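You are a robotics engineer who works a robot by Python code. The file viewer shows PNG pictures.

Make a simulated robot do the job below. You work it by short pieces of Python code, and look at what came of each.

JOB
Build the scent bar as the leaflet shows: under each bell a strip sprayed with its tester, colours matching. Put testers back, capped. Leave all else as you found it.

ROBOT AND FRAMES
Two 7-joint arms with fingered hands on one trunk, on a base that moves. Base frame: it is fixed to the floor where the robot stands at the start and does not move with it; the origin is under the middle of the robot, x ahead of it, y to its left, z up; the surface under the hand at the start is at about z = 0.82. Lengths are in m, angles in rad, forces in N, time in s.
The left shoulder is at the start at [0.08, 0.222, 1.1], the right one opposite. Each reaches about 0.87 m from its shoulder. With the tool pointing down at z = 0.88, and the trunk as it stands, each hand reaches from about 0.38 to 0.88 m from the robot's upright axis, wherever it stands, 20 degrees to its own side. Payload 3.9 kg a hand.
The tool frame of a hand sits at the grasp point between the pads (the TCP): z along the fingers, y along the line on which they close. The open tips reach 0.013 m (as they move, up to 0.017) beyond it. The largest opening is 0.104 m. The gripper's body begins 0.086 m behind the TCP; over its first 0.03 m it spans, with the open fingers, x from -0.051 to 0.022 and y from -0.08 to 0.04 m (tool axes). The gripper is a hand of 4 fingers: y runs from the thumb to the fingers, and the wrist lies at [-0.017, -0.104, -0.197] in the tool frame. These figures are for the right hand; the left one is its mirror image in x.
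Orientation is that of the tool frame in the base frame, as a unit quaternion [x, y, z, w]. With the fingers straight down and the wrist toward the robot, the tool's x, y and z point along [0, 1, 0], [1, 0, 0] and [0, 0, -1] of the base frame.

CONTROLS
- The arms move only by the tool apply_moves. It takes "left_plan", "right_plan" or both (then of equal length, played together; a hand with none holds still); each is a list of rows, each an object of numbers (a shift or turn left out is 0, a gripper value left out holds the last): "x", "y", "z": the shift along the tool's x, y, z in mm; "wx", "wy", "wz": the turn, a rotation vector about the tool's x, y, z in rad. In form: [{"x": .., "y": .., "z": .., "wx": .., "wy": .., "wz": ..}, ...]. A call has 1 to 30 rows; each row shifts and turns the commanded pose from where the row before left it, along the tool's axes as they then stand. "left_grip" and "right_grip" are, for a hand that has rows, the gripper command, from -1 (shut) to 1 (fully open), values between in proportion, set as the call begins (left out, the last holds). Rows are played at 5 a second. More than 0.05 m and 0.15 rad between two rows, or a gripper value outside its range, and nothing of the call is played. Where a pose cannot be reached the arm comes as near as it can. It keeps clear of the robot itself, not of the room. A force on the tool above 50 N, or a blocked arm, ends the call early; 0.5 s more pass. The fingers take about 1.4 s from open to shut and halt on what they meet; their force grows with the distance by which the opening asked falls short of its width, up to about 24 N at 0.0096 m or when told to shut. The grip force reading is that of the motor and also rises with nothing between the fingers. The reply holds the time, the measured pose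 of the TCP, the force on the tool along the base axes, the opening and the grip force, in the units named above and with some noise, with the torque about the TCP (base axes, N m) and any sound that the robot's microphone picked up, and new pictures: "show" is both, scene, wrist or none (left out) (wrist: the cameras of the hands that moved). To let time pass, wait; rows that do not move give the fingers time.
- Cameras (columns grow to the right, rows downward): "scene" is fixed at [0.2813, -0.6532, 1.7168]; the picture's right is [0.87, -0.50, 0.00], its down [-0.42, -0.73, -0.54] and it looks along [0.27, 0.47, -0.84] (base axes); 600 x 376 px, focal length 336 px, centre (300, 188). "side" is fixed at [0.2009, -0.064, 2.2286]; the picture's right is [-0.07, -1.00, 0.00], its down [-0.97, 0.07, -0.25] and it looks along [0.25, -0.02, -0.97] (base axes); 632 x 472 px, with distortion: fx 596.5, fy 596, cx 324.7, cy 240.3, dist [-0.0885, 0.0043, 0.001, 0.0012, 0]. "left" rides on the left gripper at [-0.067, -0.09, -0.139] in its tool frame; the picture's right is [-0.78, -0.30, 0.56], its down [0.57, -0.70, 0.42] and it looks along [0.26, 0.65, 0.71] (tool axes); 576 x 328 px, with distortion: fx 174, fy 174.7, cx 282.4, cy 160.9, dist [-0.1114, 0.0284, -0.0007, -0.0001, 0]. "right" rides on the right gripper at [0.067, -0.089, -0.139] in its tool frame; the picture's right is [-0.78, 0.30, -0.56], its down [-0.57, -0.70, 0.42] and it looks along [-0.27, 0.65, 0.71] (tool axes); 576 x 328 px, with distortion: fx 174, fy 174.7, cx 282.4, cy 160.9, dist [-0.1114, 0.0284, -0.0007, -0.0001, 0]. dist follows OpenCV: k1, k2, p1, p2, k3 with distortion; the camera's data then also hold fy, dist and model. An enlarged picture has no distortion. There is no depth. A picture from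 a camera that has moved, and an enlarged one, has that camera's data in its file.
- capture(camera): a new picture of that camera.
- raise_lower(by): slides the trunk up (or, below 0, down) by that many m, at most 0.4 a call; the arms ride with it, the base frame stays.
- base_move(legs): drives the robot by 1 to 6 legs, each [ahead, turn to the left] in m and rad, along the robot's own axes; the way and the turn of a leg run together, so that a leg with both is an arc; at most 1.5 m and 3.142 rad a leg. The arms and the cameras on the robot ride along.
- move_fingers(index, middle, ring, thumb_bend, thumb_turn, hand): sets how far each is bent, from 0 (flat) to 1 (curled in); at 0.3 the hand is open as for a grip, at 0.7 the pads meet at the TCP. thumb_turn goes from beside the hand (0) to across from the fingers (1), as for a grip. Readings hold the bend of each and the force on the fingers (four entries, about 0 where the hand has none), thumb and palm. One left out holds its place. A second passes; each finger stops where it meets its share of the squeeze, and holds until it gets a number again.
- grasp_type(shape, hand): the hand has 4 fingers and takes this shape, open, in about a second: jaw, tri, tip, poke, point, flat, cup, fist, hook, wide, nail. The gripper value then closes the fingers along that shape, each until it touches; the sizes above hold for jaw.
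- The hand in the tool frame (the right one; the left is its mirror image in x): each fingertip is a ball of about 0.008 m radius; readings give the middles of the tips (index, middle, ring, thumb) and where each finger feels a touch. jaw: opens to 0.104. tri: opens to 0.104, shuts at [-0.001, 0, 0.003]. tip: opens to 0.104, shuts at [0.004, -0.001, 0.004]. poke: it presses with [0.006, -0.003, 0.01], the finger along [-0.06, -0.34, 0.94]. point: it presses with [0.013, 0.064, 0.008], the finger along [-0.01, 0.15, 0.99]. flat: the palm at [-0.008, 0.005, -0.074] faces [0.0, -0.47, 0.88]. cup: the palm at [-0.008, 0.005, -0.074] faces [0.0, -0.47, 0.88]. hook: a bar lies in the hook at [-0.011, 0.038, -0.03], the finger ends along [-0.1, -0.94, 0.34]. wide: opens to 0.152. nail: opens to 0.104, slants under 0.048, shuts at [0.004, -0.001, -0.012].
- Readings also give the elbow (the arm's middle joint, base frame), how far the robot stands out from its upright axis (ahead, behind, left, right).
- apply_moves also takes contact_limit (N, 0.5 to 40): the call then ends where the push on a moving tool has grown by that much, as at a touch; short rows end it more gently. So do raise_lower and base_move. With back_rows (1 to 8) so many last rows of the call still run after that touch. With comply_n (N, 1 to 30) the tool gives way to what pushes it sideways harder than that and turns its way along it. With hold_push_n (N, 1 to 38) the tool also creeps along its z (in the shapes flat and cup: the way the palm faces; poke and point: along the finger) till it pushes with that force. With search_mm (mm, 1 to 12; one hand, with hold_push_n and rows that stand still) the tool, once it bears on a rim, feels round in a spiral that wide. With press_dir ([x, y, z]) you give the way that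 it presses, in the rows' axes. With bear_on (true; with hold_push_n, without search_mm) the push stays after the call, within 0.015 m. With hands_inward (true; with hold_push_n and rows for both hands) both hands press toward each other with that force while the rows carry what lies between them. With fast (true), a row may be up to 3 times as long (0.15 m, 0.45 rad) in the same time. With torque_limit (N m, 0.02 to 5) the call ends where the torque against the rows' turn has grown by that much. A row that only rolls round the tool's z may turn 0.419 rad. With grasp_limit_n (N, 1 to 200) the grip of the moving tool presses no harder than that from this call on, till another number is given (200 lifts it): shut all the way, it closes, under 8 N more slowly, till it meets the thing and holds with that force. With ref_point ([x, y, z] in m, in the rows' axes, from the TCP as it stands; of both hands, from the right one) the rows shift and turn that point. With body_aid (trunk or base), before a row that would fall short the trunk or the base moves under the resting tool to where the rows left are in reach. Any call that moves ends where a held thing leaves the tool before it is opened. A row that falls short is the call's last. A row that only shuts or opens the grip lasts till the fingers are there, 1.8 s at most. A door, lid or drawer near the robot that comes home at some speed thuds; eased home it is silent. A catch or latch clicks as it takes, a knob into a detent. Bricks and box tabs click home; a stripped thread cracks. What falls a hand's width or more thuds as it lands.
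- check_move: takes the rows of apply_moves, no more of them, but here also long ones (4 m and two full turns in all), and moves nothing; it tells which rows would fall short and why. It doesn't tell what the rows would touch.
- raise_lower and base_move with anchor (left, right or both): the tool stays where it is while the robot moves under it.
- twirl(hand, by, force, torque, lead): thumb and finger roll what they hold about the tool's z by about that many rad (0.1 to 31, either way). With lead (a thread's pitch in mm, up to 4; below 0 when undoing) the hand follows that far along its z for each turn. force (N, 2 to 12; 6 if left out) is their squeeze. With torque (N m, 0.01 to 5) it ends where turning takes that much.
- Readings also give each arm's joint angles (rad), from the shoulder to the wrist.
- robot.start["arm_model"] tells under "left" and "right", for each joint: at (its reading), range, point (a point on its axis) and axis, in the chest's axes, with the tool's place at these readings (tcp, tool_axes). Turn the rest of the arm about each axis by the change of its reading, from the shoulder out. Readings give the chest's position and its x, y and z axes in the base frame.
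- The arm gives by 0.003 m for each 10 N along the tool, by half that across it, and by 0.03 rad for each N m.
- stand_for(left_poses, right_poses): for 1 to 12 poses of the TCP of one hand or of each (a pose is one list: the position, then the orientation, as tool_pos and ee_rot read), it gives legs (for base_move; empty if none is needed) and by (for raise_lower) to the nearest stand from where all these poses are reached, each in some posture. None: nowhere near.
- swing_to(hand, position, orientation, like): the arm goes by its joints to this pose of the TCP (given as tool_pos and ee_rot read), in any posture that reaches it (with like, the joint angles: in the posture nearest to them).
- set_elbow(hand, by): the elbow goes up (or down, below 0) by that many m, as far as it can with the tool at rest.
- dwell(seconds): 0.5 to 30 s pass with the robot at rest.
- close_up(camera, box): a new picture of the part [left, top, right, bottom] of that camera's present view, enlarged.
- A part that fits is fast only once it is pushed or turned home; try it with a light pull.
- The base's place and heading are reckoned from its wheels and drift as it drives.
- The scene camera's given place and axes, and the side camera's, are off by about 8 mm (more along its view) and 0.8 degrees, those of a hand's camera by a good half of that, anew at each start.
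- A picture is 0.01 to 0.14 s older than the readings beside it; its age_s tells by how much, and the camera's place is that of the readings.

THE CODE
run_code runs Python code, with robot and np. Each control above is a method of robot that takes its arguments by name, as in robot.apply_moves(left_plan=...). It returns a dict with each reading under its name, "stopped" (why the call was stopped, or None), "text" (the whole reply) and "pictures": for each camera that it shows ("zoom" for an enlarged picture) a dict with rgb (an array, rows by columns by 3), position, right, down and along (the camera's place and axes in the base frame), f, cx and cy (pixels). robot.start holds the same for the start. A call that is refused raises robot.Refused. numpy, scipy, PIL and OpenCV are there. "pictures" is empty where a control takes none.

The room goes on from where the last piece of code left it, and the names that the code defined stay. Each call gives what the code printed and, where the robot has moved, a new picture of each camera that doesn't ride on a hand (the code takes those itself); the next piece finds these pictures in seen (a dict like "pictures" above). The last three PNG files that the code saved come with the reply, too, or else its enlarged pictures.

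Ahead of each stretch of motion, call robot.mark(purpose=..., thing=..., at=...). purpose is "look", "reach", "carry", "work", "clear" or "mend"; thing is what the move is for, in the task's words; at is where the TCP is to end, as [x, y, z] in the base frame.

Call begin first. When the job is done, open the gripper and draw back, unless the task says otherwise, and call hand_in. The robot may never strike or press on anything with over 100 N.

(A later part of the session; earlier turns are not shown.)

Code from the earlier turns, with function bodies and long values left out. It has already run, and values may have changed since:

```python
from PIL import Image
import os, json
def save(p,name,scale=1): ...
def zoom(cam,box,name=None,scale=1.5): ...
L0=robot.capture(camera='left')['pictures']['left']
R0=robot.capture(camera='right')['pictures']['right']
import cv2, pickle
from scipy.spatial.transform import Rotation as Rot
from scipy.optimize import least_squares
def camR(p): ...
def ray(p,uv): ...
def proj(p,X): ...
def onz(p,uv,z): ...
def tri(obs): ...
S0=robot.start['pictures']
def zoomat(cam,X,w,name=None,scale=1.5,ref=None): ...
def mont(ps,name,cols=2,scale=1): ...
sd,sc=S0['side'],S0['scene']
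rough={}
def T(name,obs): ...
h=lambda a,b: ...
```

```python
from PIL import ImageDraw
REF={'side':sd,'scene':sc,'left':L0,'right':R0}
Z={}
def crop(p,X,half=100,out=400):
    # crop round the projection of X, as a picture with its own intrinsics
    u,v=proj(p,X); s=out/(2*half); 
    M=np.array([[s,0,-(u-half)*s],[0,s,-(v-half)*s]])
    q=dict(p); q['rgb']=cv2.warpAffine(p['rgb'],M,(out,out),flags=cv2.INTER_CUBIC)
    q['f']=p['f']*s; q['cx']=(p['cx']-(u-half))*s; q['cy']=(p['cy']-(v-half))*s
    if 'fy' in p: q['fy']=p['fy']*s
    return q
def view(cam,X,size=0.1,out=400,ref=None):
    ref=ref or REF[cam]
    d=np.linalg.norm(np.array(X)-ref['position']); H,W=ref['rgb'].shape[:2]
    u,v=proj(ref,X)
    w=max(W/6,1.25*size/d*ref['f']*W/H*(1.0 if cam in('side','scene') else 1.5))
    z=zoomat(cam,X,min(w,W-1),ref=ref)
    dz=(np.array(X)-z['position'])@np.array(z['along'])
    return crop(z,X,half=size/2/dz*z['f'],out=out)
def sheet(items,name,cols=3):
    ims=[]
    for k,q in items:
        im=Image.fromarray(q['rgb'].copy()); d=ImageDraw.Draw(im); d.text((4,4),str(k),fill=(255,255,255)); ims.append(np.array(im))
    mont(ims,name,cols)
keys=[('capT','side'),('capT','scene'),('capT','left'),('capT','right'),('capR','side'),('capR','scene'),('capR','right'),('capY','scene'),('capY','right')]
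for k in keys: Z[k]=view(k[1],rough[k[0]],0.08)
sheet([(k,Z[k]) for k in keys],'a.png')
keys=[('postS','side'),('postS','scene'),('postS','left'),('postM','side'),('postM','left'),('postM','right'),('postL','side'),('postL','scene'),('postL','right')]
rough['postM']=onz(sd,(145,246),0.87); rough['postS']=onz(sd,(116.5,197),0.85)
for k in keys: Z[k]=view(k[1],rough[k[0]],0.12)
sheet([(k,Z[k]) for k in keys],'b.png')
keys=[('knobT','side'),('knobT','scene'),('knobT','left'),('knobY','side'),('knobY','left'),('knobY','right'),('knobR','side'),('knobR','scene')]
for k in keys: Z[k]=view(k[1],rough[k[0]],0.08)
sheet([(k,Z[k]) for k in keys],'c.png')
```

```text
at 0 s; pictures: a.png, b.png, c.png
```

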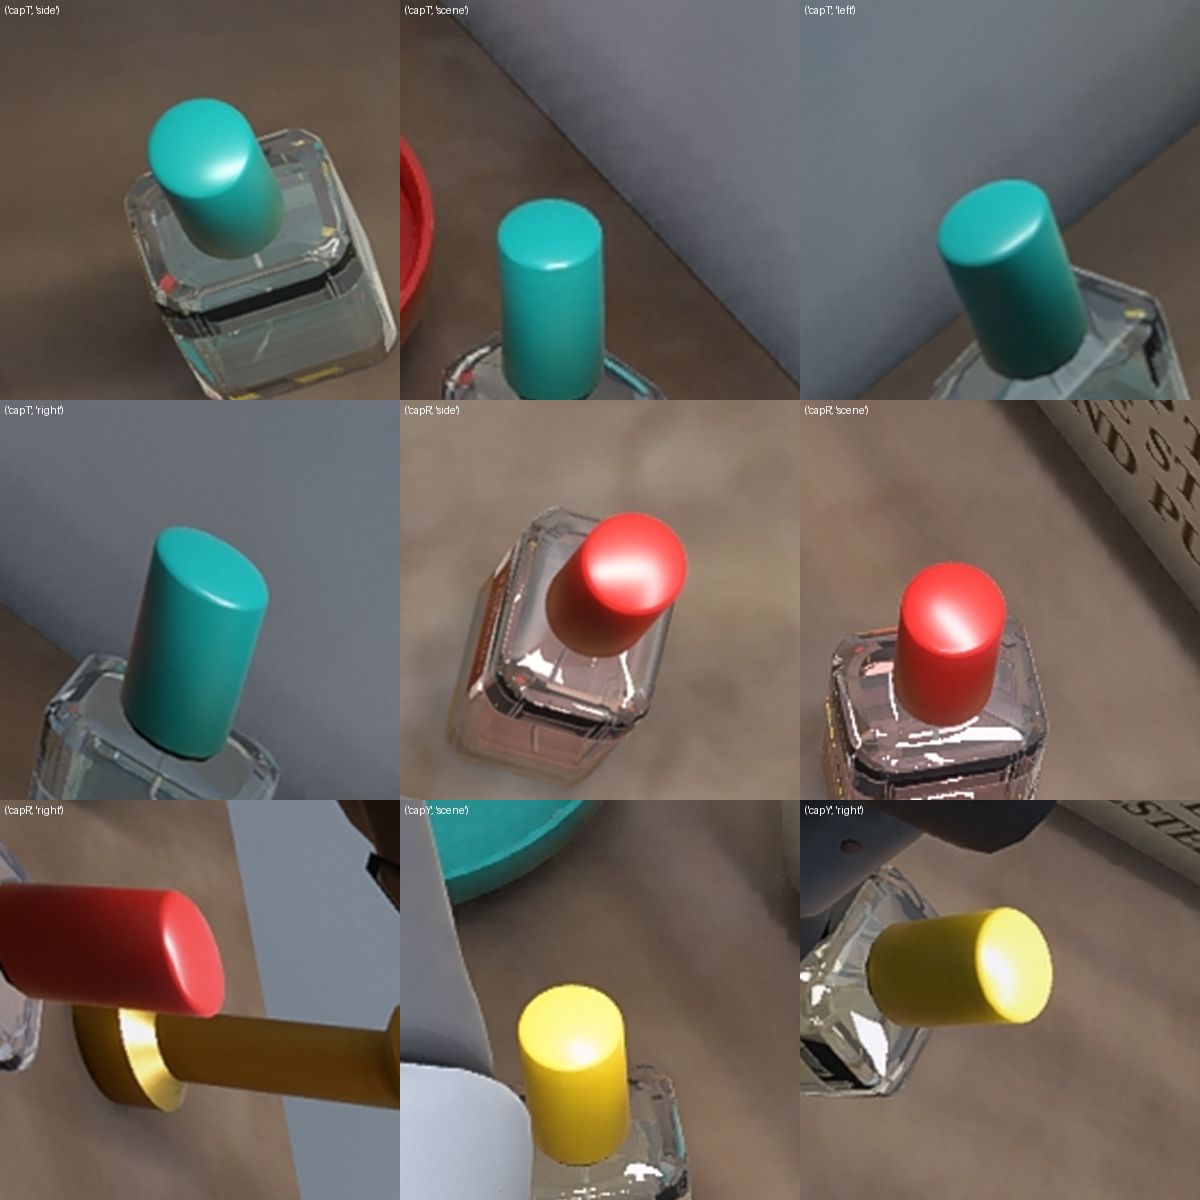

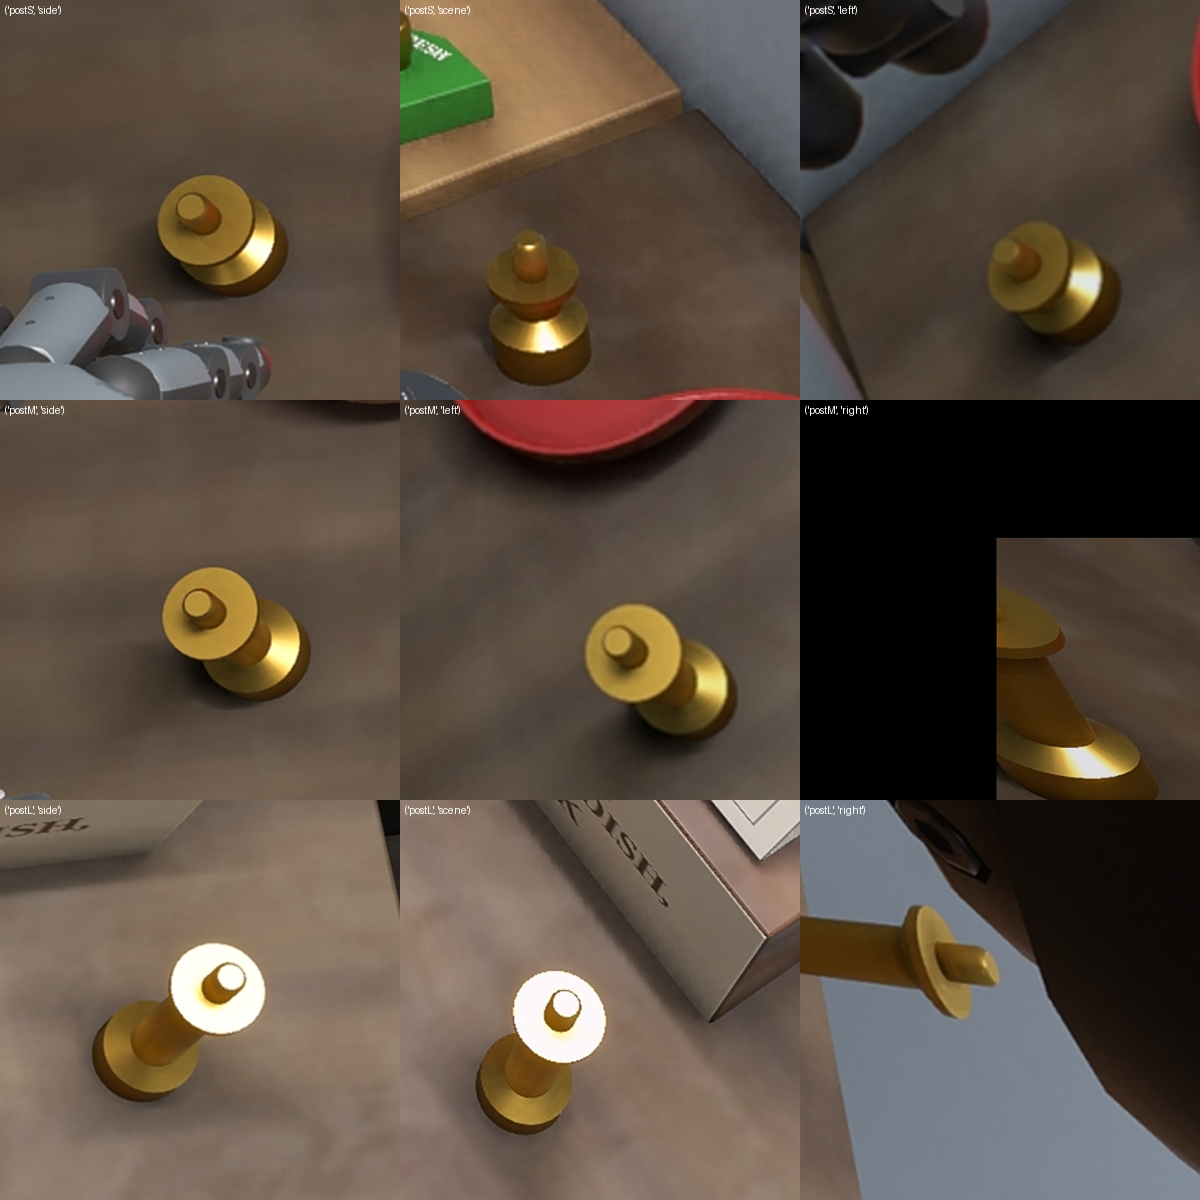

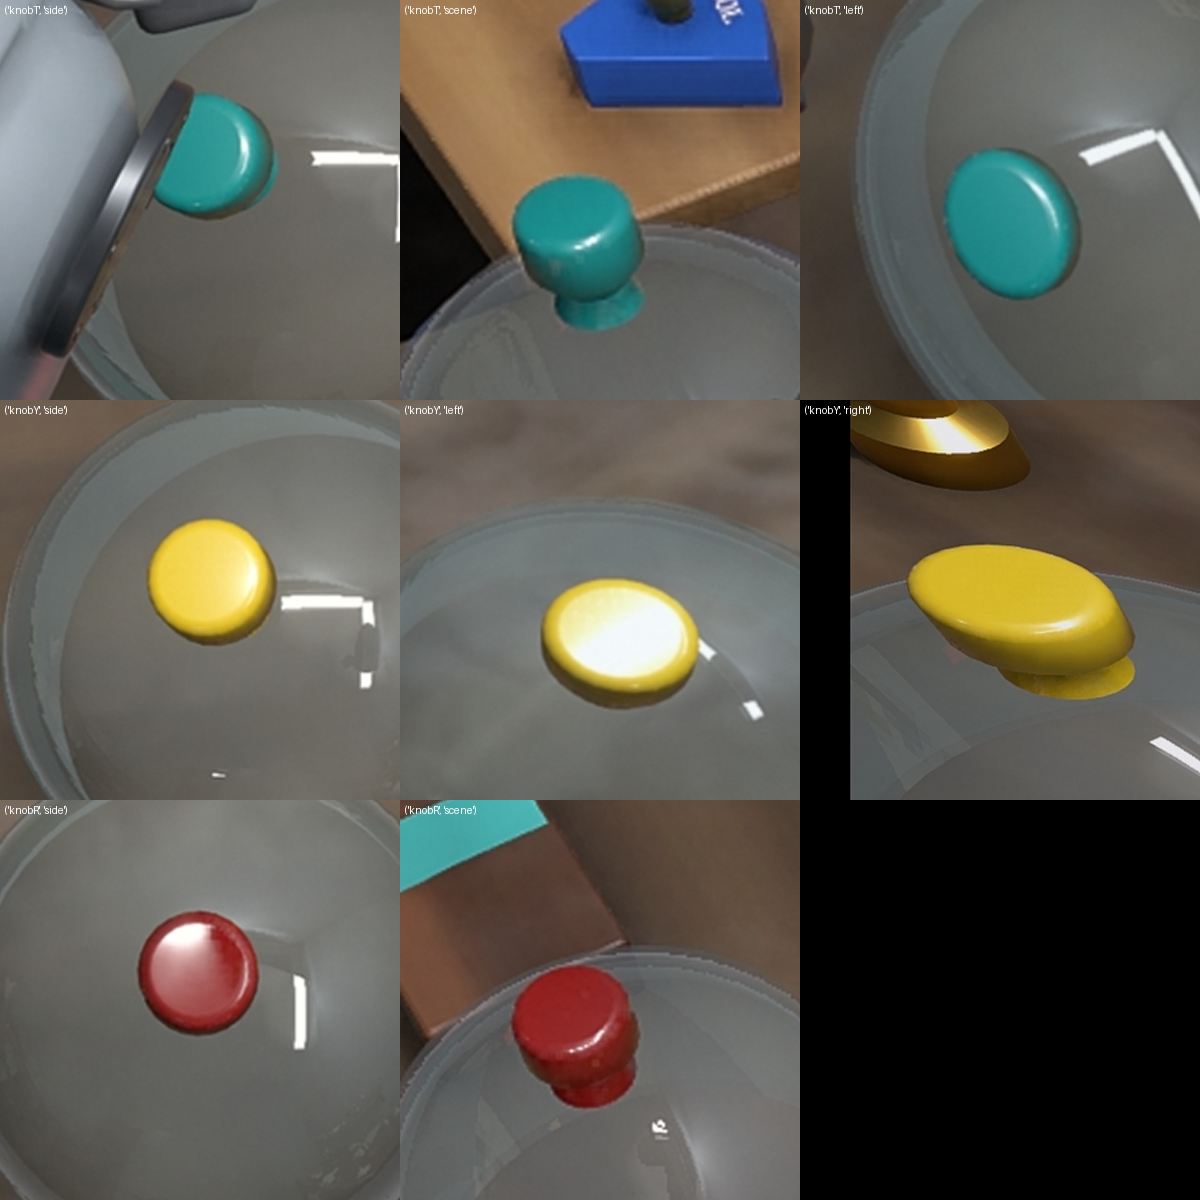

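```python
OBS=[]  # (landmark, cam, picture, uv)
def ob(name,key,u,v,cam=None):
    OBS.append((name,cam or key[1],{k:x for k,x in Z[key].items() if k!='rgb'},(u%400,v%400)))
for k,u,v in [(('capT','side'),201,146),(('capT','scene'),550,233),(('capT','left'),994,222),(('capT','right'),211,568),(('capR','side'),634,564),(('capR','scene'),954,607),(('capR','right'),194,953),(('capY','scene'),571,1027),(('capY','right'),1015,965),
  (('postS','side'),191,208),(('postS','scene'),528,240),(('postS','left'),1007,252),(('postM','side'),197,604),(('postM','left'),617,640),(('postL','side'),230,976),(('postL','scene'),566,1003),(('postL','right'),990,968),
  (('knobT','side'),201,151),(('knobT','scene'),573,209),(('knobT','left'),1005,221),(('knobY','side'),207,577),(('knobY','left'),620,633),(('knobY','right'),1004,583),(('knobR','side'),198,970),(('knobR','scene'),569,1005)]:
    ob(k[0],k,u,v)
rough.update(sR_in=onz(sd,(166.5,335),0.86),sY_in=onz(sd,(209,331),0.86),sT_in=onz(sd,(253,326),0.86),sR_out=onz(sd,(168.5,370),0.86),sY_out=onz(sd,(211,365),0.86),sT_out=onz(sd,(255,359.5),0.86),
  rail1=onz(sd,(145,337),0.86),rail2=onz(sd,(273,323),0.86),tabL=onz(sd,(347,311),0.83),tabR=onz(sd,(533,291),0.83),tcorner=onz(sd,(89,169),0.82))
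keys=[('sR_in','side'),('sR_in','scene'),('sR_in','left'),('sY_in','side'),('sY_in','scene'),('sY_in','left'),('sT_in','side'),('sT_in','scene'),('sT_in','right')]
for k in keys: Z[k]=view(k[1],rough[k[0]],0.16)
sheet([(k,Z[k]) for k in keys],'a.png')
keys=[('sR_out','side'),('sR_out','scene'),('sY_out','side'),('sY_out','scene'),('sT_out','side'),('sT_out','scene'),('tcorner','side'),('tcorner','scene'),('tcorner','left')]
for k in keys: Z[k]=view(k[1],rough[k[0]],0.12)
sheet([(k,Z[k]) for k in keys],'b.png')
rough.update(pin1=onz(sd,(380,310),0.845),pin2=onz(sd,(444,302),0.845),pin3=onz(sc,(302,317),0.845))
keys=[('tabL','side'),('tabL','scene'),('tabL','right'),('tabR','side'),('tabR','scene'),('pin1','side'),('pin2','side'),('pin2','scene'),('pin3','scene')]
for k in keys: Z[k]=view(k[1],rough[k[0]],0.14)
sheet([(k,Z[k]) for k in keys],'c.png')
```

```text
at 0 s; pictures: a.png, b.png, c.png
```

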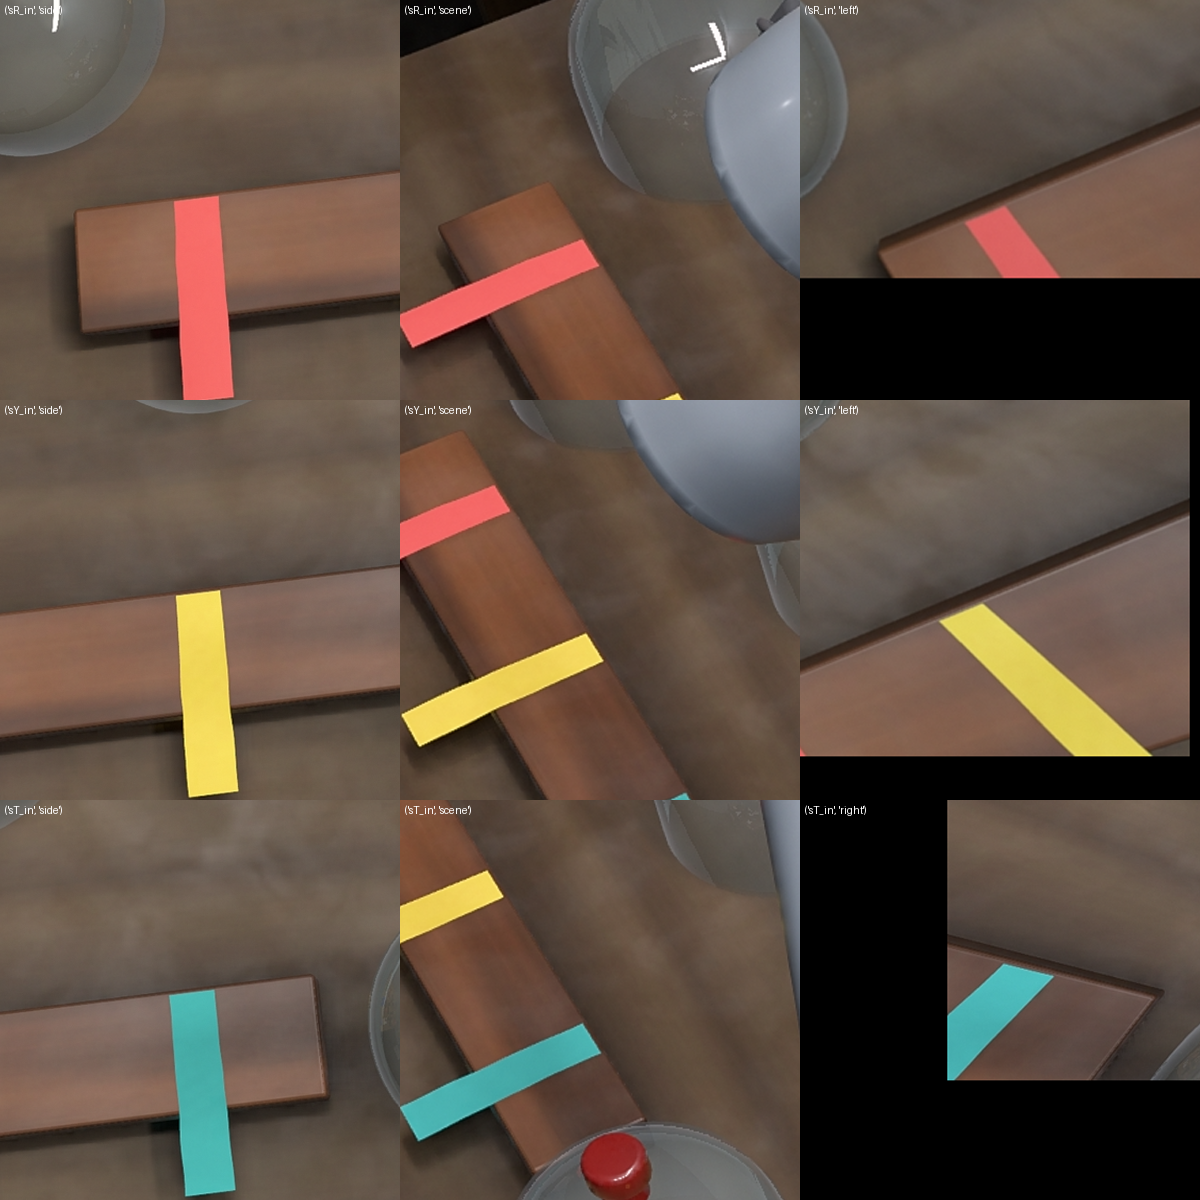

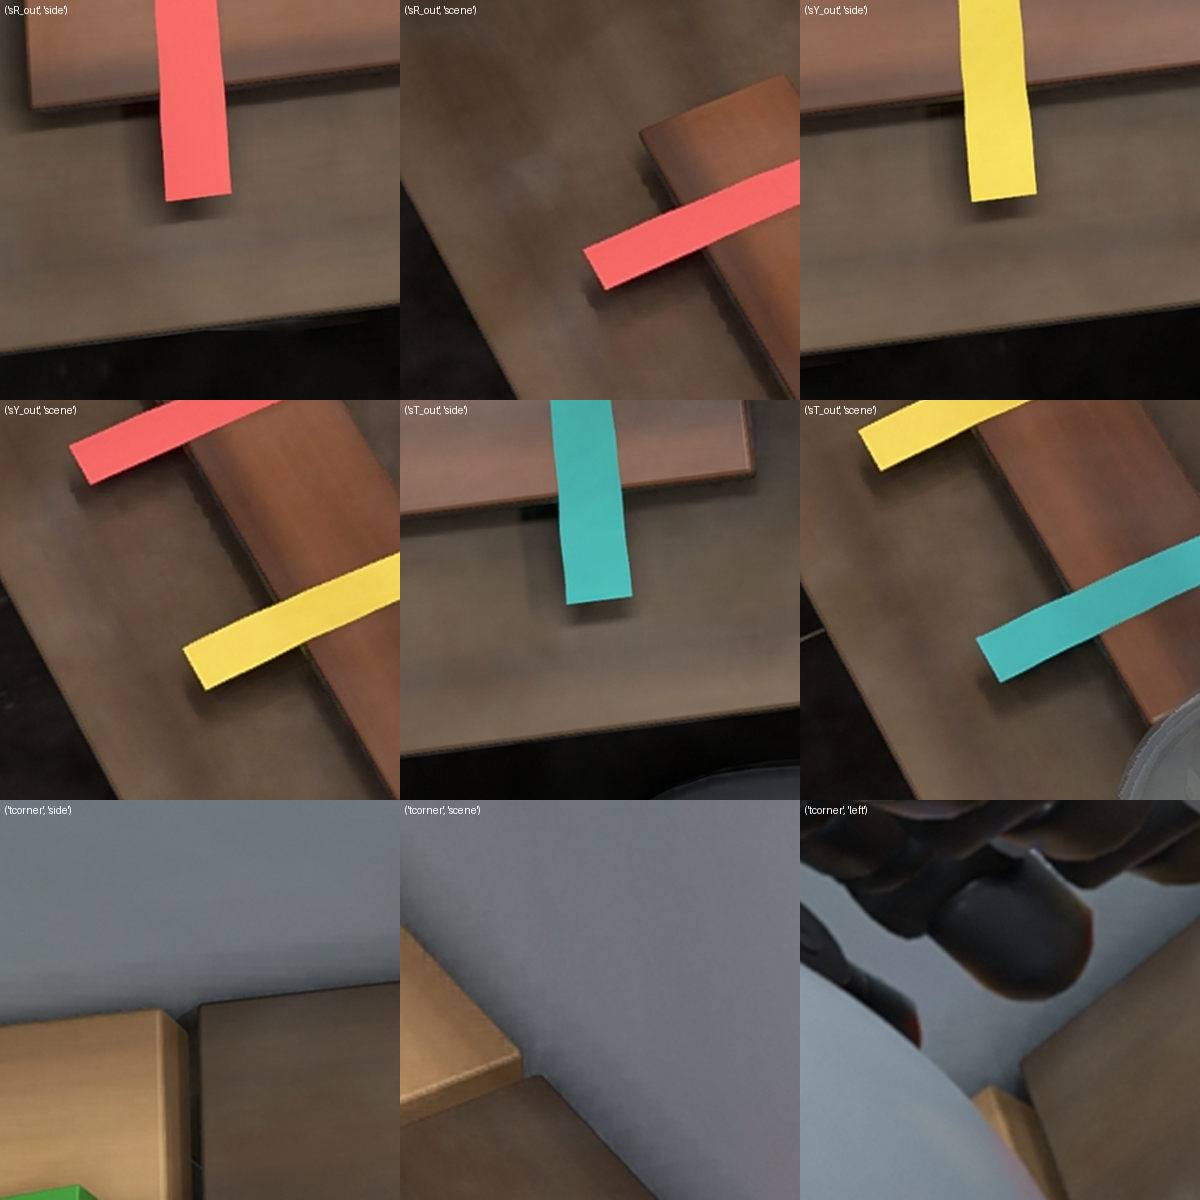

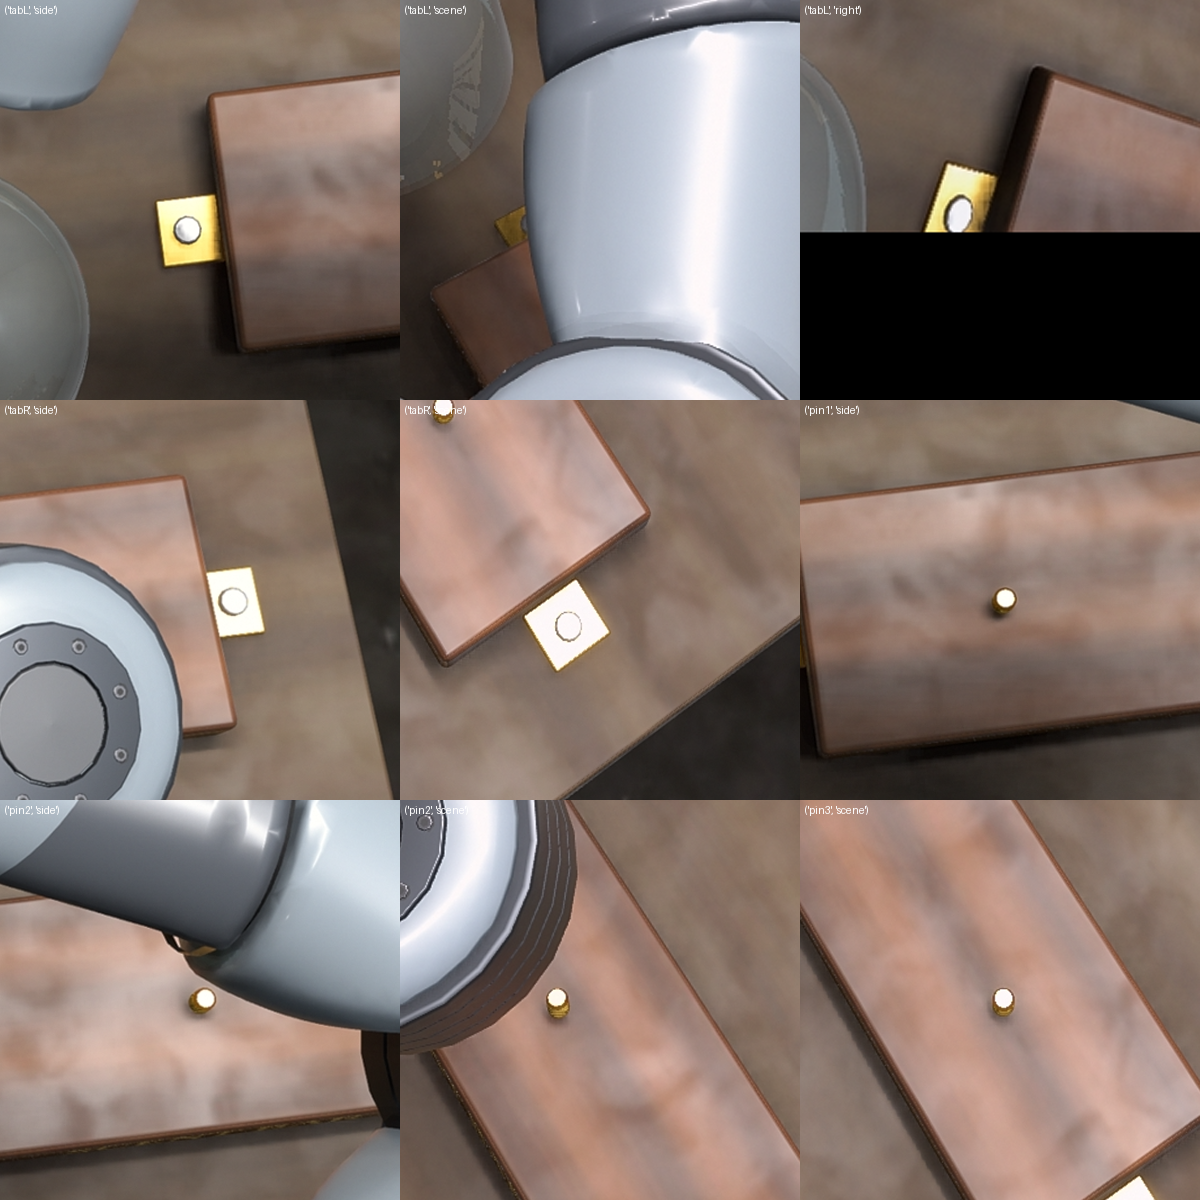

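```python
for n,k,u,v in [('sRa',('sR_in','side'),174,201.5),('sRb',('sR_in','side'),218.5,196.5),('sRa',('sR_in','scene'),583,239.5),('sRb',('sR_in','scene'),599,265),('sRa',('sR_in','left'),964.5,222),('sRb',('sR_in','left'),1004.5,206.5),
 ('sYa',('sY_in','side'),176,595.5),('sYb',('sY_in','side'),220,590.5),('sYa',('sY_in','scene'),586.5,633.5),('sYb',('sY_in','scene'),603,660),('sYa',('sY_in','left'),939,621.5),('sYb',('sY_in','left'),982.5,603.5),
 ('sTa',('sT_in','side'),169.5,995),('sTb',('sT_in','side'),214.5,990),('sTa',('sT_in','scene'),583,1023.5),('sTb',('sT_in','scene'),601,1052),('sTa',('sT_in','right'),1004,964),('sTb',('sT_in','right'),1054,976),
 ('sRc',('sR_out','side'),165.5,201),('sRd',('sR_out','side'),231.5,193),('sRc',('sR_out','scene'),583.5,249.5),('sRd',('sR_out','scene'),606,290),
 ('sYc',('sY_out','side'),972,201.5),('sYd',('sY_out','side'),1037,194),('sYc',('sY_out','scene'),183,648.5),('sYd',('sY_out','scene'),206,690),
 ('sTc',('sT_out','side'),567,604),('sTd',('sT_out','side'),632,596),('sTc',('sT_out','scene'),976,638.5),('sTd',('sT_out','scene'),1000,682.5),
 ('tcorner',('tcorner','side'),199,1004),('tcorner',('tcorner','scene'),541,1075),('tcorner',('tcorner','left'),1020,1062),
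 ('screwL',('tabL','side'),187,229),('screwL',('tabL','right'),959,213),('tabLa',('tabL','side'),156.5,201),('tabLa',('tabL','right'),945.5,161),('tabLb',('tabL','side'),164,266),('tabLb',('tabL','scene'),509,247),('tabLa',('tabL','scene'),496,218),
 ('screwR',('tabR','side'),234,601),('screwR',('tabR','scene'),568.5,626.5),('tabRa',('tabR','side'),250.5,567.5),('tabRb',('tabR','side'),264.5,632),('tabRa',('tabR','scene'),609.5,632),('tabRb',('tabR','scene'),557.5,671),
 ('pin2',('pin2','side'),205,998),('pin2',('pin2','scene'),557,998),
 ('bRa',('tabR','side'),184,476),('bRa',('tabR','scene'),649,512),('bRb',('tabR','side'),235,723),('bRb',('tabR','scene'),444,661),('bLa',('tabL','side'),210,96),('bLa',('tabL','right'),1051,73),('bLb',('tabL','side'),241,349),('bLb',('tabL','scene'),432,293)]:
    ob(n,k,u,v)
CAL={c:np.zeros(6) for c in ['side','scene','left','right']}
def corr(p,cam,cal=None):
    c=(CAL[cam] if cal is None else cal); q=dict(p); R=camR(p)
    q['position']=np.array(p['position'])+R@c[:3]; R2=R@Rot.from_rotvec(c[3:]).as_matrix()
    q['right'],q['down'],q['along']=R2.T; return q
LM={}
EXTRA=[]   # (landmark, X, sigma)
def BA(verbose=True):
    names=sorted({o[0] for o in OBS if sum(1 for q in OBS if q[0]==o[0])>1 or any(e[0]==o[0] for e in EXTRA)})
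    obs=[o for o in OBS if o[0] in names]
    cams=list(CAL)
    # each hand picture has its own small pose error
    pk=lambda o:(o[1],tuple(np.round(np.array(o[2]['position'])/0.01).astype(int)) if 'sid' not in o[2] else o[2]['sid'])
    shots=sorted({pk(o) for o in obs if o[1] in('left','right')},key=str)
    X0=[]
    for n in names:
        if n in LM: X0.append(LM[n])
        elif any(e[0]==n for e in EXTRA): X0.append([e[1] for e in EXTRA if e[0]==n][0])
        else: X0.append(tri([(corr(o[2],o[1]),o[3]) for o in obs if o[0]==n])[0])
    x0=np.concatenate([np.concatenate([CAL[c] for c in cams]),np.zeros(6*len(shots)),np.ravel(X0)])
    dc=[]
    for o in obs:
        _,d=ray(o[2],o[3]); dc.append(camR(o[2]).T@d)
    dc=np.array(dc); Rs=np.array([camR(o[2]) for o in obs]); Ps=np.array([o[2]['position'] for o in obs],float)
    ci=np.array([cams.index(o[1]) for o in obs]); li=np.array([names.index(o[0]) for o in obs]); si=np.array([shots.index(pk(o)) if pk(o) in shots else -1 for o in obs])
    ns=len(shots)
    def res(x,raw=False):
        C=x[:24].reshape(4,6); Sx=np.vstack([x[24:24+6*ns].reshape(-1,6),np.zeros(6)]); X=x[24+6*ns:].reshape(-1,3)
        c=C[ci]+Sx[si]
        P=Ps+np.einsum('nij,nj->ni',Rs,c[:,:3]); d=np.einsum('nij,nj->ni',Rs,Rot.from_rotvec(c[:,3:]).apply(dc))
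        e=np.cross(X[li]-P,d)
        if raw: return np.linalg.norm(e,axis=1)
        r=[e.ravel()/0.0004]
        for k,cn in enumerate(cams):
            s=1 if cn in('side','scene') else 0.55
            r.append(C[k]/(s*np.array([.005,.005,.009,.009,.009,.009])))
        r.append((Sx[:-1]/np.array([.0006,.0006,.0006,.0015,.0015,.0015])).ravel())
        for n,Xe,sg in EXTRA:
            if n in names: r.append((X[names.index(n)]-Xe)/sg)
        for grp in SAMEZ:
            g=[names.index(n) for n in grp if n in names]
            if len(g)>1: r.append((X[g,2]-X[g,2].mean())/0.0003)
        return np.concatenate(r)
    s=least_squares(res,x0,loss='soft_l1',f_scale=2.0,x_scale=0.001)
    for k,c in enumerate(cams): CAL[c]=s.x[6*k:6*k+6]
    for n,X in zip(names,s.x[24+6*ns:].reshape(-1,3)): LM[n]=X
    e=res(s.x,True)
    if verbose:
        for c in cams: print(c,CAL[c][:3]*1000,np.degrees(CAL[c][3:]))
        for n in names: print(n,LM[n],[(o[1],round(ee*1000,1)) for o,ee in zip(obs,e) if o[0]==n])
    print('rms mm',np.sqrt((e**2).mean())*1000,'max',e.max()*1000, 'shots',np.abs(s.x[24:24+6*ns].reshape(-1,6)).max(0))
SAMEZ=[['capT','capR','capY'],['knobT','knobY','knobR'],['sRa','sRb','sYa','sYb','sTa','sTb'],['screwL','screwR'],['tabLa','tabLb','tabRa','tabRb'],['bRa','bRb','bLa','bLb'],['pin1','pin2','pin3']]
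BA()
```

```text
side [-1.5468 -1.3775 26.7645] [-0.4505 -0.2836 -0.2875]
scene [ 2.3322 -0.506   0.2229] [ 0.5888  0.0551 -0.2621]
left [-0.3766 -4.2462 -3.1922] [ 0.0512 -0.0552  0.0307]
right [-3.4433  1.93   -7.1582] [-0.0834 -0.0362  0.0103]
bLa [ 0.4099 -0.1264  0.8383] [('side', np.float64(0.2)), ('right', np.float64(0.2))]
bLb [ 0.3232 -0.1305  0.8383] [('side', np.float64(0.2)), ('scene', np.float64(0.3))]
bRa [ 0.4334 -0.5568  0.8384] [('side', np.float64(0.4)), ('scene', np.float64(0.4))]
bRb [ 0.3473 -0.5617  0.8383] [('side', np.float64(0.6)), ('scene', np.float64(0.7))]
capR [ 0.5205 -0.3726  0.9202] [('side', np.float64(0.2)), ('scene', np.float64(0.1)), ('right', np.float64(0.1))]
capT [0.7099 0.1697 0.9203] [('side', np.float64(0.4)), ('scene', np.float64(0.2)), ('left', np.float64(0.1)), ('right', np.float64(0.3))]
capY [ 0.4933 -0.1524  0.9203] [('scene', np.float64(0.1)), ('right', np.float64(0.1))]
knobR [ 0.3372 -0.0261  0.9255] [('side', np.float64(0.2)), ('scene', np.float64(0.2))]
knobT [0.4244 0.3668 0.9256] [('side', np.float64(0.2)), ('scene', np.float64(0.3)), ('left', np.float64(0.2))]
knobY [0.4807 0.1979 0.9255] [('side', np.float64(0.5)), ('left', np.float64(0.3)), ('right', np.float64(0.2))]
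pin2 [ 0.3785 -0.344   0.8511] [('side', np.float64(0.1)), ('scene', np.float64(0.1))]
postL [ 0.5403 -0.5149  0.9115] [('side', np.float64(0.2)), ('scene', np.float64(0.2)), ('right', np.float64(0.4))]
postM [0.5446 0.3315 0.8912] [('side', np.float64(0.0)), ('left', np.float64(0.0))]
postS [0.676  0.4118 0.8633] [('side', np.float64(0.1)), ('scene', np.float64(0.0)), ('left', np.float64(0.1))]
sRa [0.3458 0.305  0.8426] [('side', np.float64(0.3)), ('scene', np.float64(0.2)), ('left', np.float64(0.1))]
sRb [0.3466 0.2876 0.8427] [('side', np.float64(0.2)), ('scene', np.float64(0.2)), ('left', np.float64(0.1))]
sRc [0.2669 0.3018 0.8417] [('side', np.float64(0.1)), ('scene', np.float64(0.1))]
sRd [0.2679 0.2821 0.8417] [('side', np.float64(0.1)), ('scene', np.float64(0.1))]
sTa [0.3565 0.108  0.8426] [('side', np.float64(0.1)), ('scene', np.float64(0.2)), ('right', np.float64(0.1))]
sTb [0.3575 0.0902 0.8426] [('side', np.float64(0.2)), ('scene', np.float64(0.2)), ('right', np.float64(0.1))]
sTc [0.2777 0.1047 0.8413] [('side', np.float64(0.0)), ('scene', np.float64(0.0))]
sTd [0.2787 0.0852 0.841 ] [('side', np.float64(0.1)), ('scene', np.float64(0.1))]
sYa [0.3511 0.2064 0.8426] [('side', np.float64(0.1)), ('scene', np.float64(0.1)), ('left', np.float64(0.1))]
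sYb [0.352  0.1889 0.8427] [('side', np.float64(0.1)), ('scene', np.float64(0.2)), ('left', np.float64(0.1))]
sYc [0.2722 0.2031 0.8409] [('side', np.float64(0.0)), ('scene', np.float64(0.0))]
sYd [0.2732 0.1837 0.841 ] [('side', np.float64(0.0)), ('scene', np.float64(0.0))]
screwL [ 0.3662 -0.1157  0.8259] [('side', np.float64(0.2)), ('right', np.float64(0.2))]
screwR [ 0.3909 -0.5725  0.8258] [('side', np.float64(0.1)), ('scene', np.float64(0.1))]
tabLa [ 0.376  -0.1055  0.8222] [('side', np.float64(1.0)), ('right', np.float64(0.6)), ('scene', np.float64(20.8))]
tabLb [ 0.3547 -0.1083  0.8217] [('side', np.float64(1.5)), ('scene', np.float64(7.7))]
tabRa [ 0.4027 -0.5811  0.8221] [('side', np.float64(0.2)), ('scene', np.float64(0.2))]
tabRb [ 0.3803 -0.5825  0.822 ] [('side', np.float64(0.3)), ('scene', np.float64(0.3))]
tcorner [0.7712 0.4971 0.8206] [('side', np.float64(0.1)), ('scene', np.float64(0.1)), ('left', np.float64(0.0))]
rms mm 2.4848557231192747 max 20.827430327218654 shots [0.0001 0.0002 0.0001 0.0001 0.0001 0.    ]
at 0 s; pictures: none, as the robot has not moved
```

```python
OBS[:]=[o for o in OBS if not(o[1]=='scene' and o[0] in('tabLa','tabLb'))]
ob('tabLb',('tabL','scene'),496,218)
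BA(False); print(CAL)
for n in ['pin2','postM','postS','postL','capR','knobR','screwL','tcorner']: print(n,LM[n])
keys=[('dishR','side'),('dishR','scene'),('dishR','left'),('dishR','right'),('dishY','side'),('dishY','right')]
for k in keys: Z[k]=view(k[1],rough[k[0]],0.17,out=600)
sheet([(k,Z[k]) for k in keys[:4]],'a.png',2)
rough['dishT']=np.array([0.52,0.0,0.84])
keys=[('dishY','side'),('dishY','right'),('dishT','side'),('dishT','right')]
for k in keys: Z[k]=view(k[1],rough[k[0]],0.17,out=600)
sheet([(k,Z[k]) for k in keys],'b.png',2)
keys=[('bellY','side'),('bellY','right'),('bellR','scene'),('bellT','scene')]
rough.update(bellY=LM['knobY']-[0,0,0.06],bellR=LM['knobR']-[0,0,0.06],bellT=LM['knobT']-[0,0,0.06])
for k in keys: Z[k]=view(k[1],rough[k[0]],0.2,out=600)
sheet([(k,Z[k]) for k in keys],'c.png',2)
```

```text
rms mm 0.23751682020227485 max 0.7336833538095701 shots [0.0001 0.0001 0.0001 0.0002 0.     0.    ]
{'side': array([-0.003 , -0.0007,  0.0169, -0.0063, -0.0026, -0.0048]), 'scene': array([ 0.0047,  0.0027, -0.0076,  0.01  ,  0.0022, -0.0047]), 'left': array([-0.0016, -0.0034, -0.0015,  0.0022, -0.0005,  0.0003]), 'right': array([-0.0032,  0.0025, -0.0053, -0.0012,  0.    ,  0.0003])}
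pin2 [ 0.379  -0.3487  0.8469]
postM [0.5471 0.3336 0.8874]
postS [0.68   0.4146 0.859 ]
postL [ 0.5424 -0.5215  0.9082]
capR [ 0.5224 -0.3776  0.9169]
knobR [ 0.3374 -0.0272  0.9216]
screwL [ 0.3668 -0.1179  0.822 ]
tcorner [0.7762 0.5006 0.8159]
at 0 s; pictures: a.png, b.png, c.png
```

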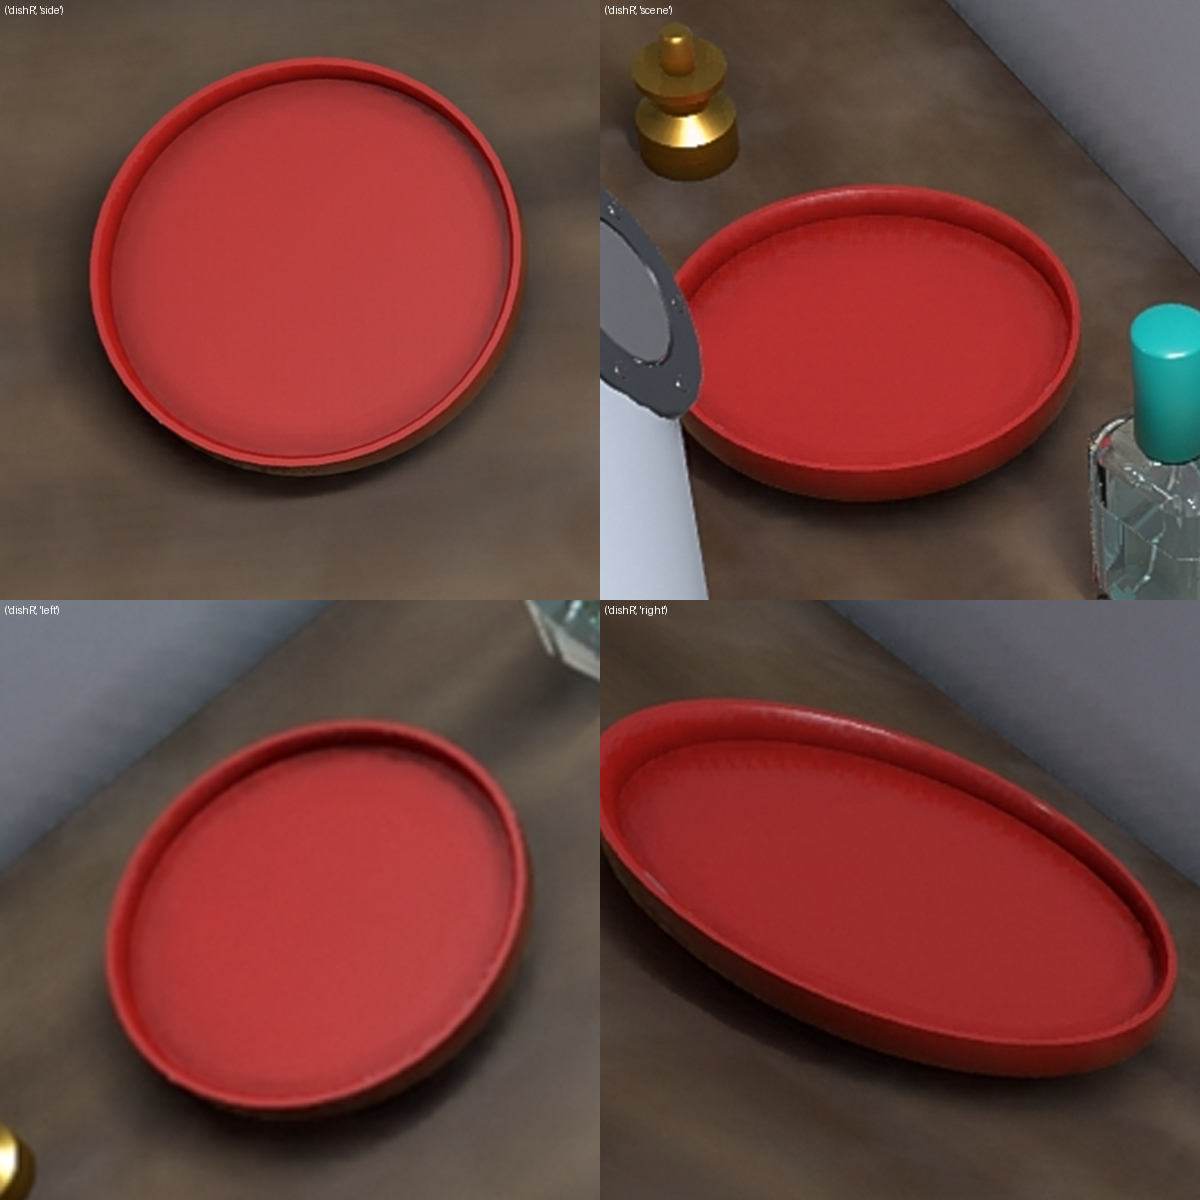

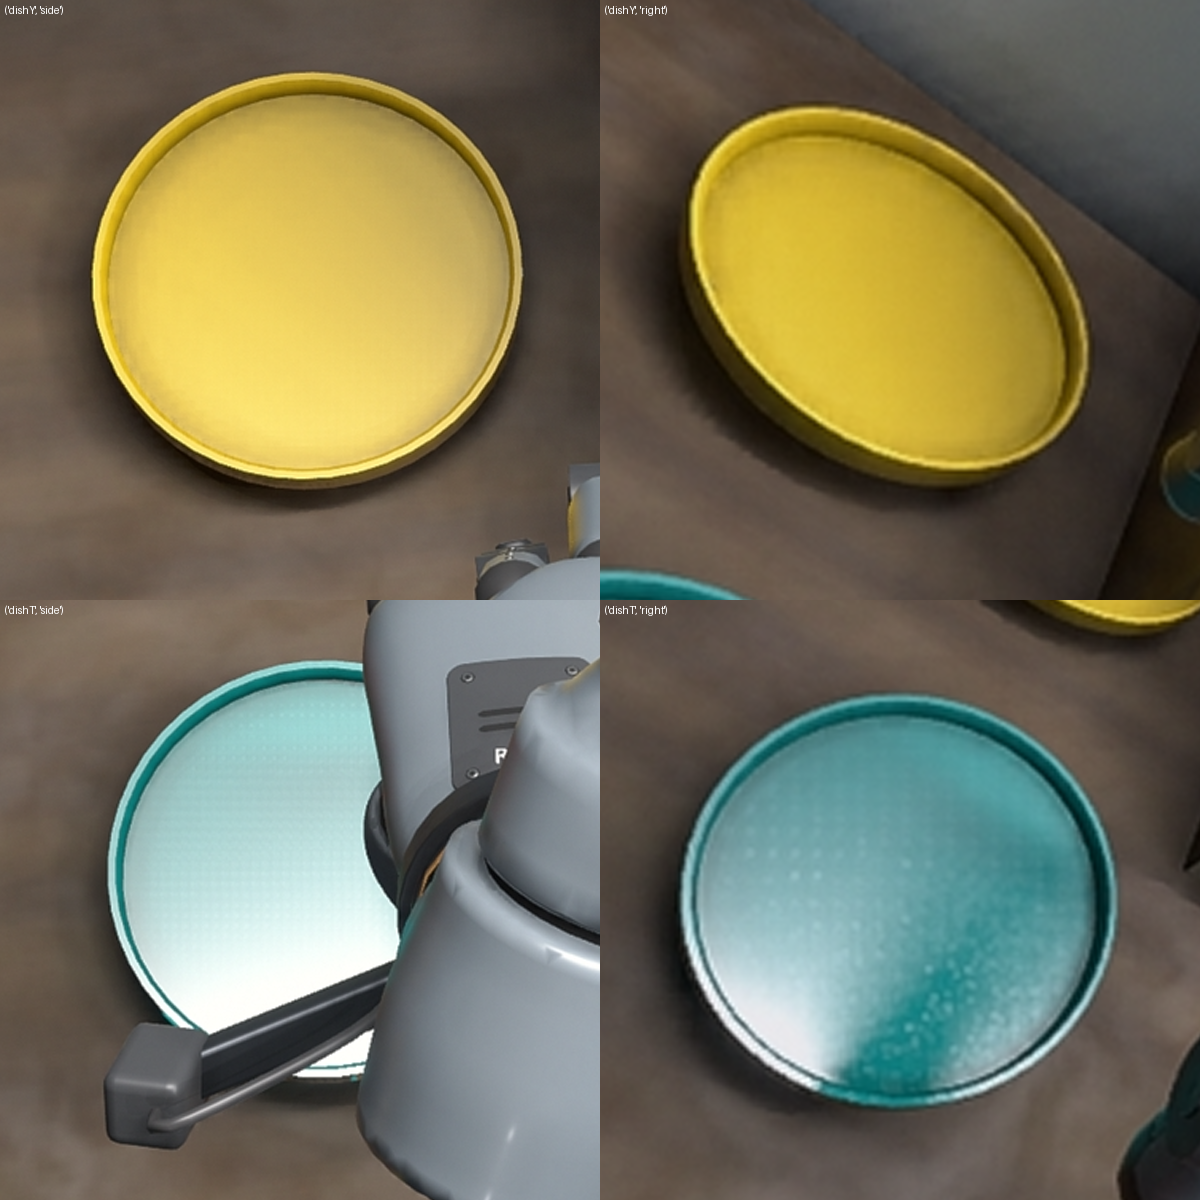

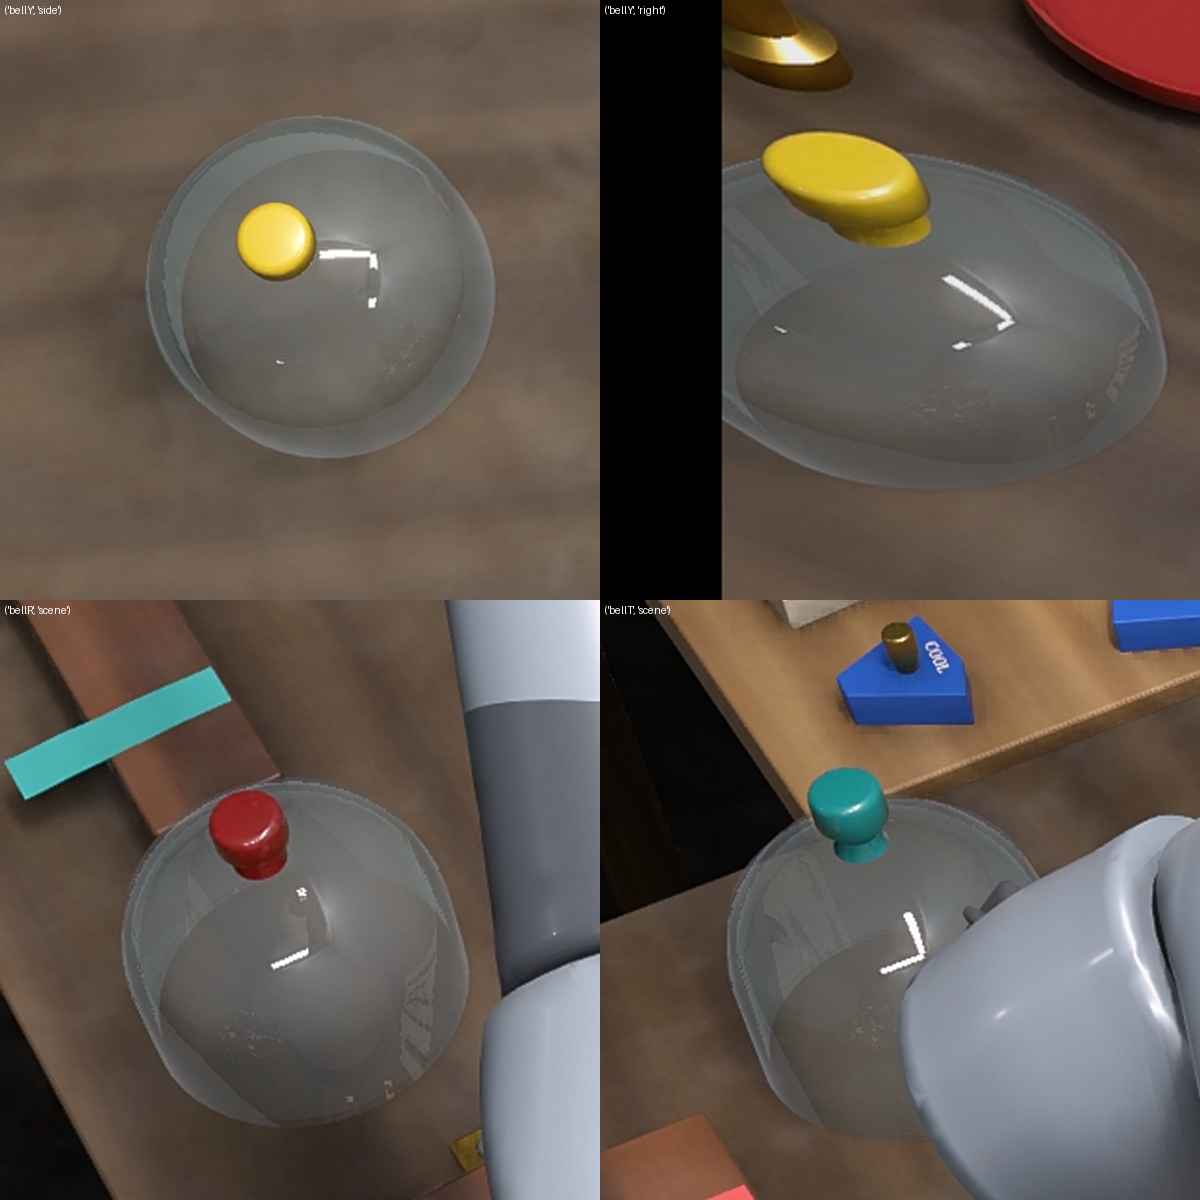

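```python
def circfit(data,x0,fix={}):
    # data: list of (pic,cam,[uv..]); circle horizontal: x,y,z,r
    free=[i for i in range(4) if i not in fix]
    def full(x):
        f=np.array(x0,float); f[free]=x
        for i,v in fix.items(): f[i]=v
        return f
    def res(x):
        f=full(x); r=[]
        for p,cam,uvs in data:
            q=corr(p,cam)
            for uv in uvs:
                P=onz(q,uv,f[2]); r.append(np.hypot(*(P[:2]-f[:2]))-f[3])
        return np.array(r)*1000
    s=least_squares(res,np.array(x0,float)[free],x_scale=0.001); return full(s.x),np.round(np.sqrt((s.fun**2).mean()),2)
m6=lambda L:[(u%600,v%600) for u,v in L]
dR=[(Z['dishR','side'],'side',m6([(90,268),(318,57),(521,250),(300,466),(150,119),(462,117),(160,415)])),
    (Z['dishR','scene'],'scene',m6([(870,185),(1080,312),(860,472),(750,206),(1010,220),(990,441)])),
    (Z['dishR','left'],'left',m6([(106,950),(355,718),(527,885),(275,1109),(200,790),(470,1020)])),
    (Z['dishR','right'],'right',m6([(720,698),(1175,970),(1050,1043),(900,738),(800,979)]))]
print('rim R',circfit(dR,[0.68,0.29,0.84,0.06]))
dF=[(Z['dishR','side'],'side',m6([(111,270),(320,79),(200,118),(450,125)])),(Z['dishR','scene'],'scene',m6([(875,214),(750,240),(1010,250)])),(Z['dishR','left'],'left',m6([(355,747),(128,960),(200,822)])),(Z['dishR','right'],'right',m6([(730,739),(900,773),(1100,896)]))]
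print('floor R',circfit(dF,[0.68,0.29,0.83,0.055]))
dB=[(Z['dishR','side'],'side',m6([(310,476),(526,262),(450,425)])),(Z['dishR','scene'],'scene',m6([(860,502),(990,473)])),(Z['dishR','right'],'right',m6([(1040,1077),(800,1018)]))]
c=circfit(dR,[0.68,0.29,0.84,0.06])[0]
print('wall bottom',circfit(dB,[0.68,0.29,0.83,0.06],{0:c[0],1:c[1],3:c[3]}))
dY=[(Z['dishY','side'],'side',m6([(92,280),(312,71),(523,270),(305,479),(160,127),(460,130)])),(Z['dishY','right'],'right',m6([(810,105),(689,215),(1088,352),(970,471),(950,156)]))]
print('rim Y',circfit(dY,[0.69,0.02,0.84,0.06]))
dT=[(Z['dishT','side'],'side',m6([(108,865),(325,660),(175,718),(150,990)])),(Z['dishT','right'],'right',m6([(895,694),(680,900),(1117,900),(900,1107),(745,752),(1050,755)]))]
print('rim T',circfit(dT,[0.52,0.0,0.84,0.06]))
k=LM['knobY']
print('bell foot',circfit([(Z['bellY','side'],'side',m6([(495,295),(330,458),(445,412)])),(Z['bellY','right'],'right',m6([(940,489),(1167,365),(1100,455)]))],[k[0],k[1],0.817,0.055],{0:k[0],1:k[1]}))
k=LM['knobR']
print('bell foot',circfit([(Z['bellR','scene'],'scene',m6([(300,1128),(469,985),(420,1085),(200,1095)]))],[k[0],k[1],0.817,0.055],{0:k[0],1:k[1],2:0.817}))
```

```text
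rim R (array([0.6802, 0.2909, 0.843 , 0.0597]), np.float64(1.37))
floor R (array([0.6775, 0.2914, 0.8333, 0.0586]), np.float64(1.28))
wall bottom (array([0.6802, 0.2909, 0.832 , 0.0597]), np.float64(0.68))
rim Y (array([0.6951, 0.0242, 0.8406, 0.0601]), np.float64(0.8))
rim T (array([ 0.5205, -0.0007,  0.8436,  0.0597]), np.float64(0.35))
bell foot (array([0.4826, 0.1989, 0.8158, 0.0544]), np.float64(0.49))
bell foot (array([ 0.3374, -0.0272,  0.817 ,  0.0546]), np.float64(1.27))
at 0 s; pictures: none, as the robot has not moved
```

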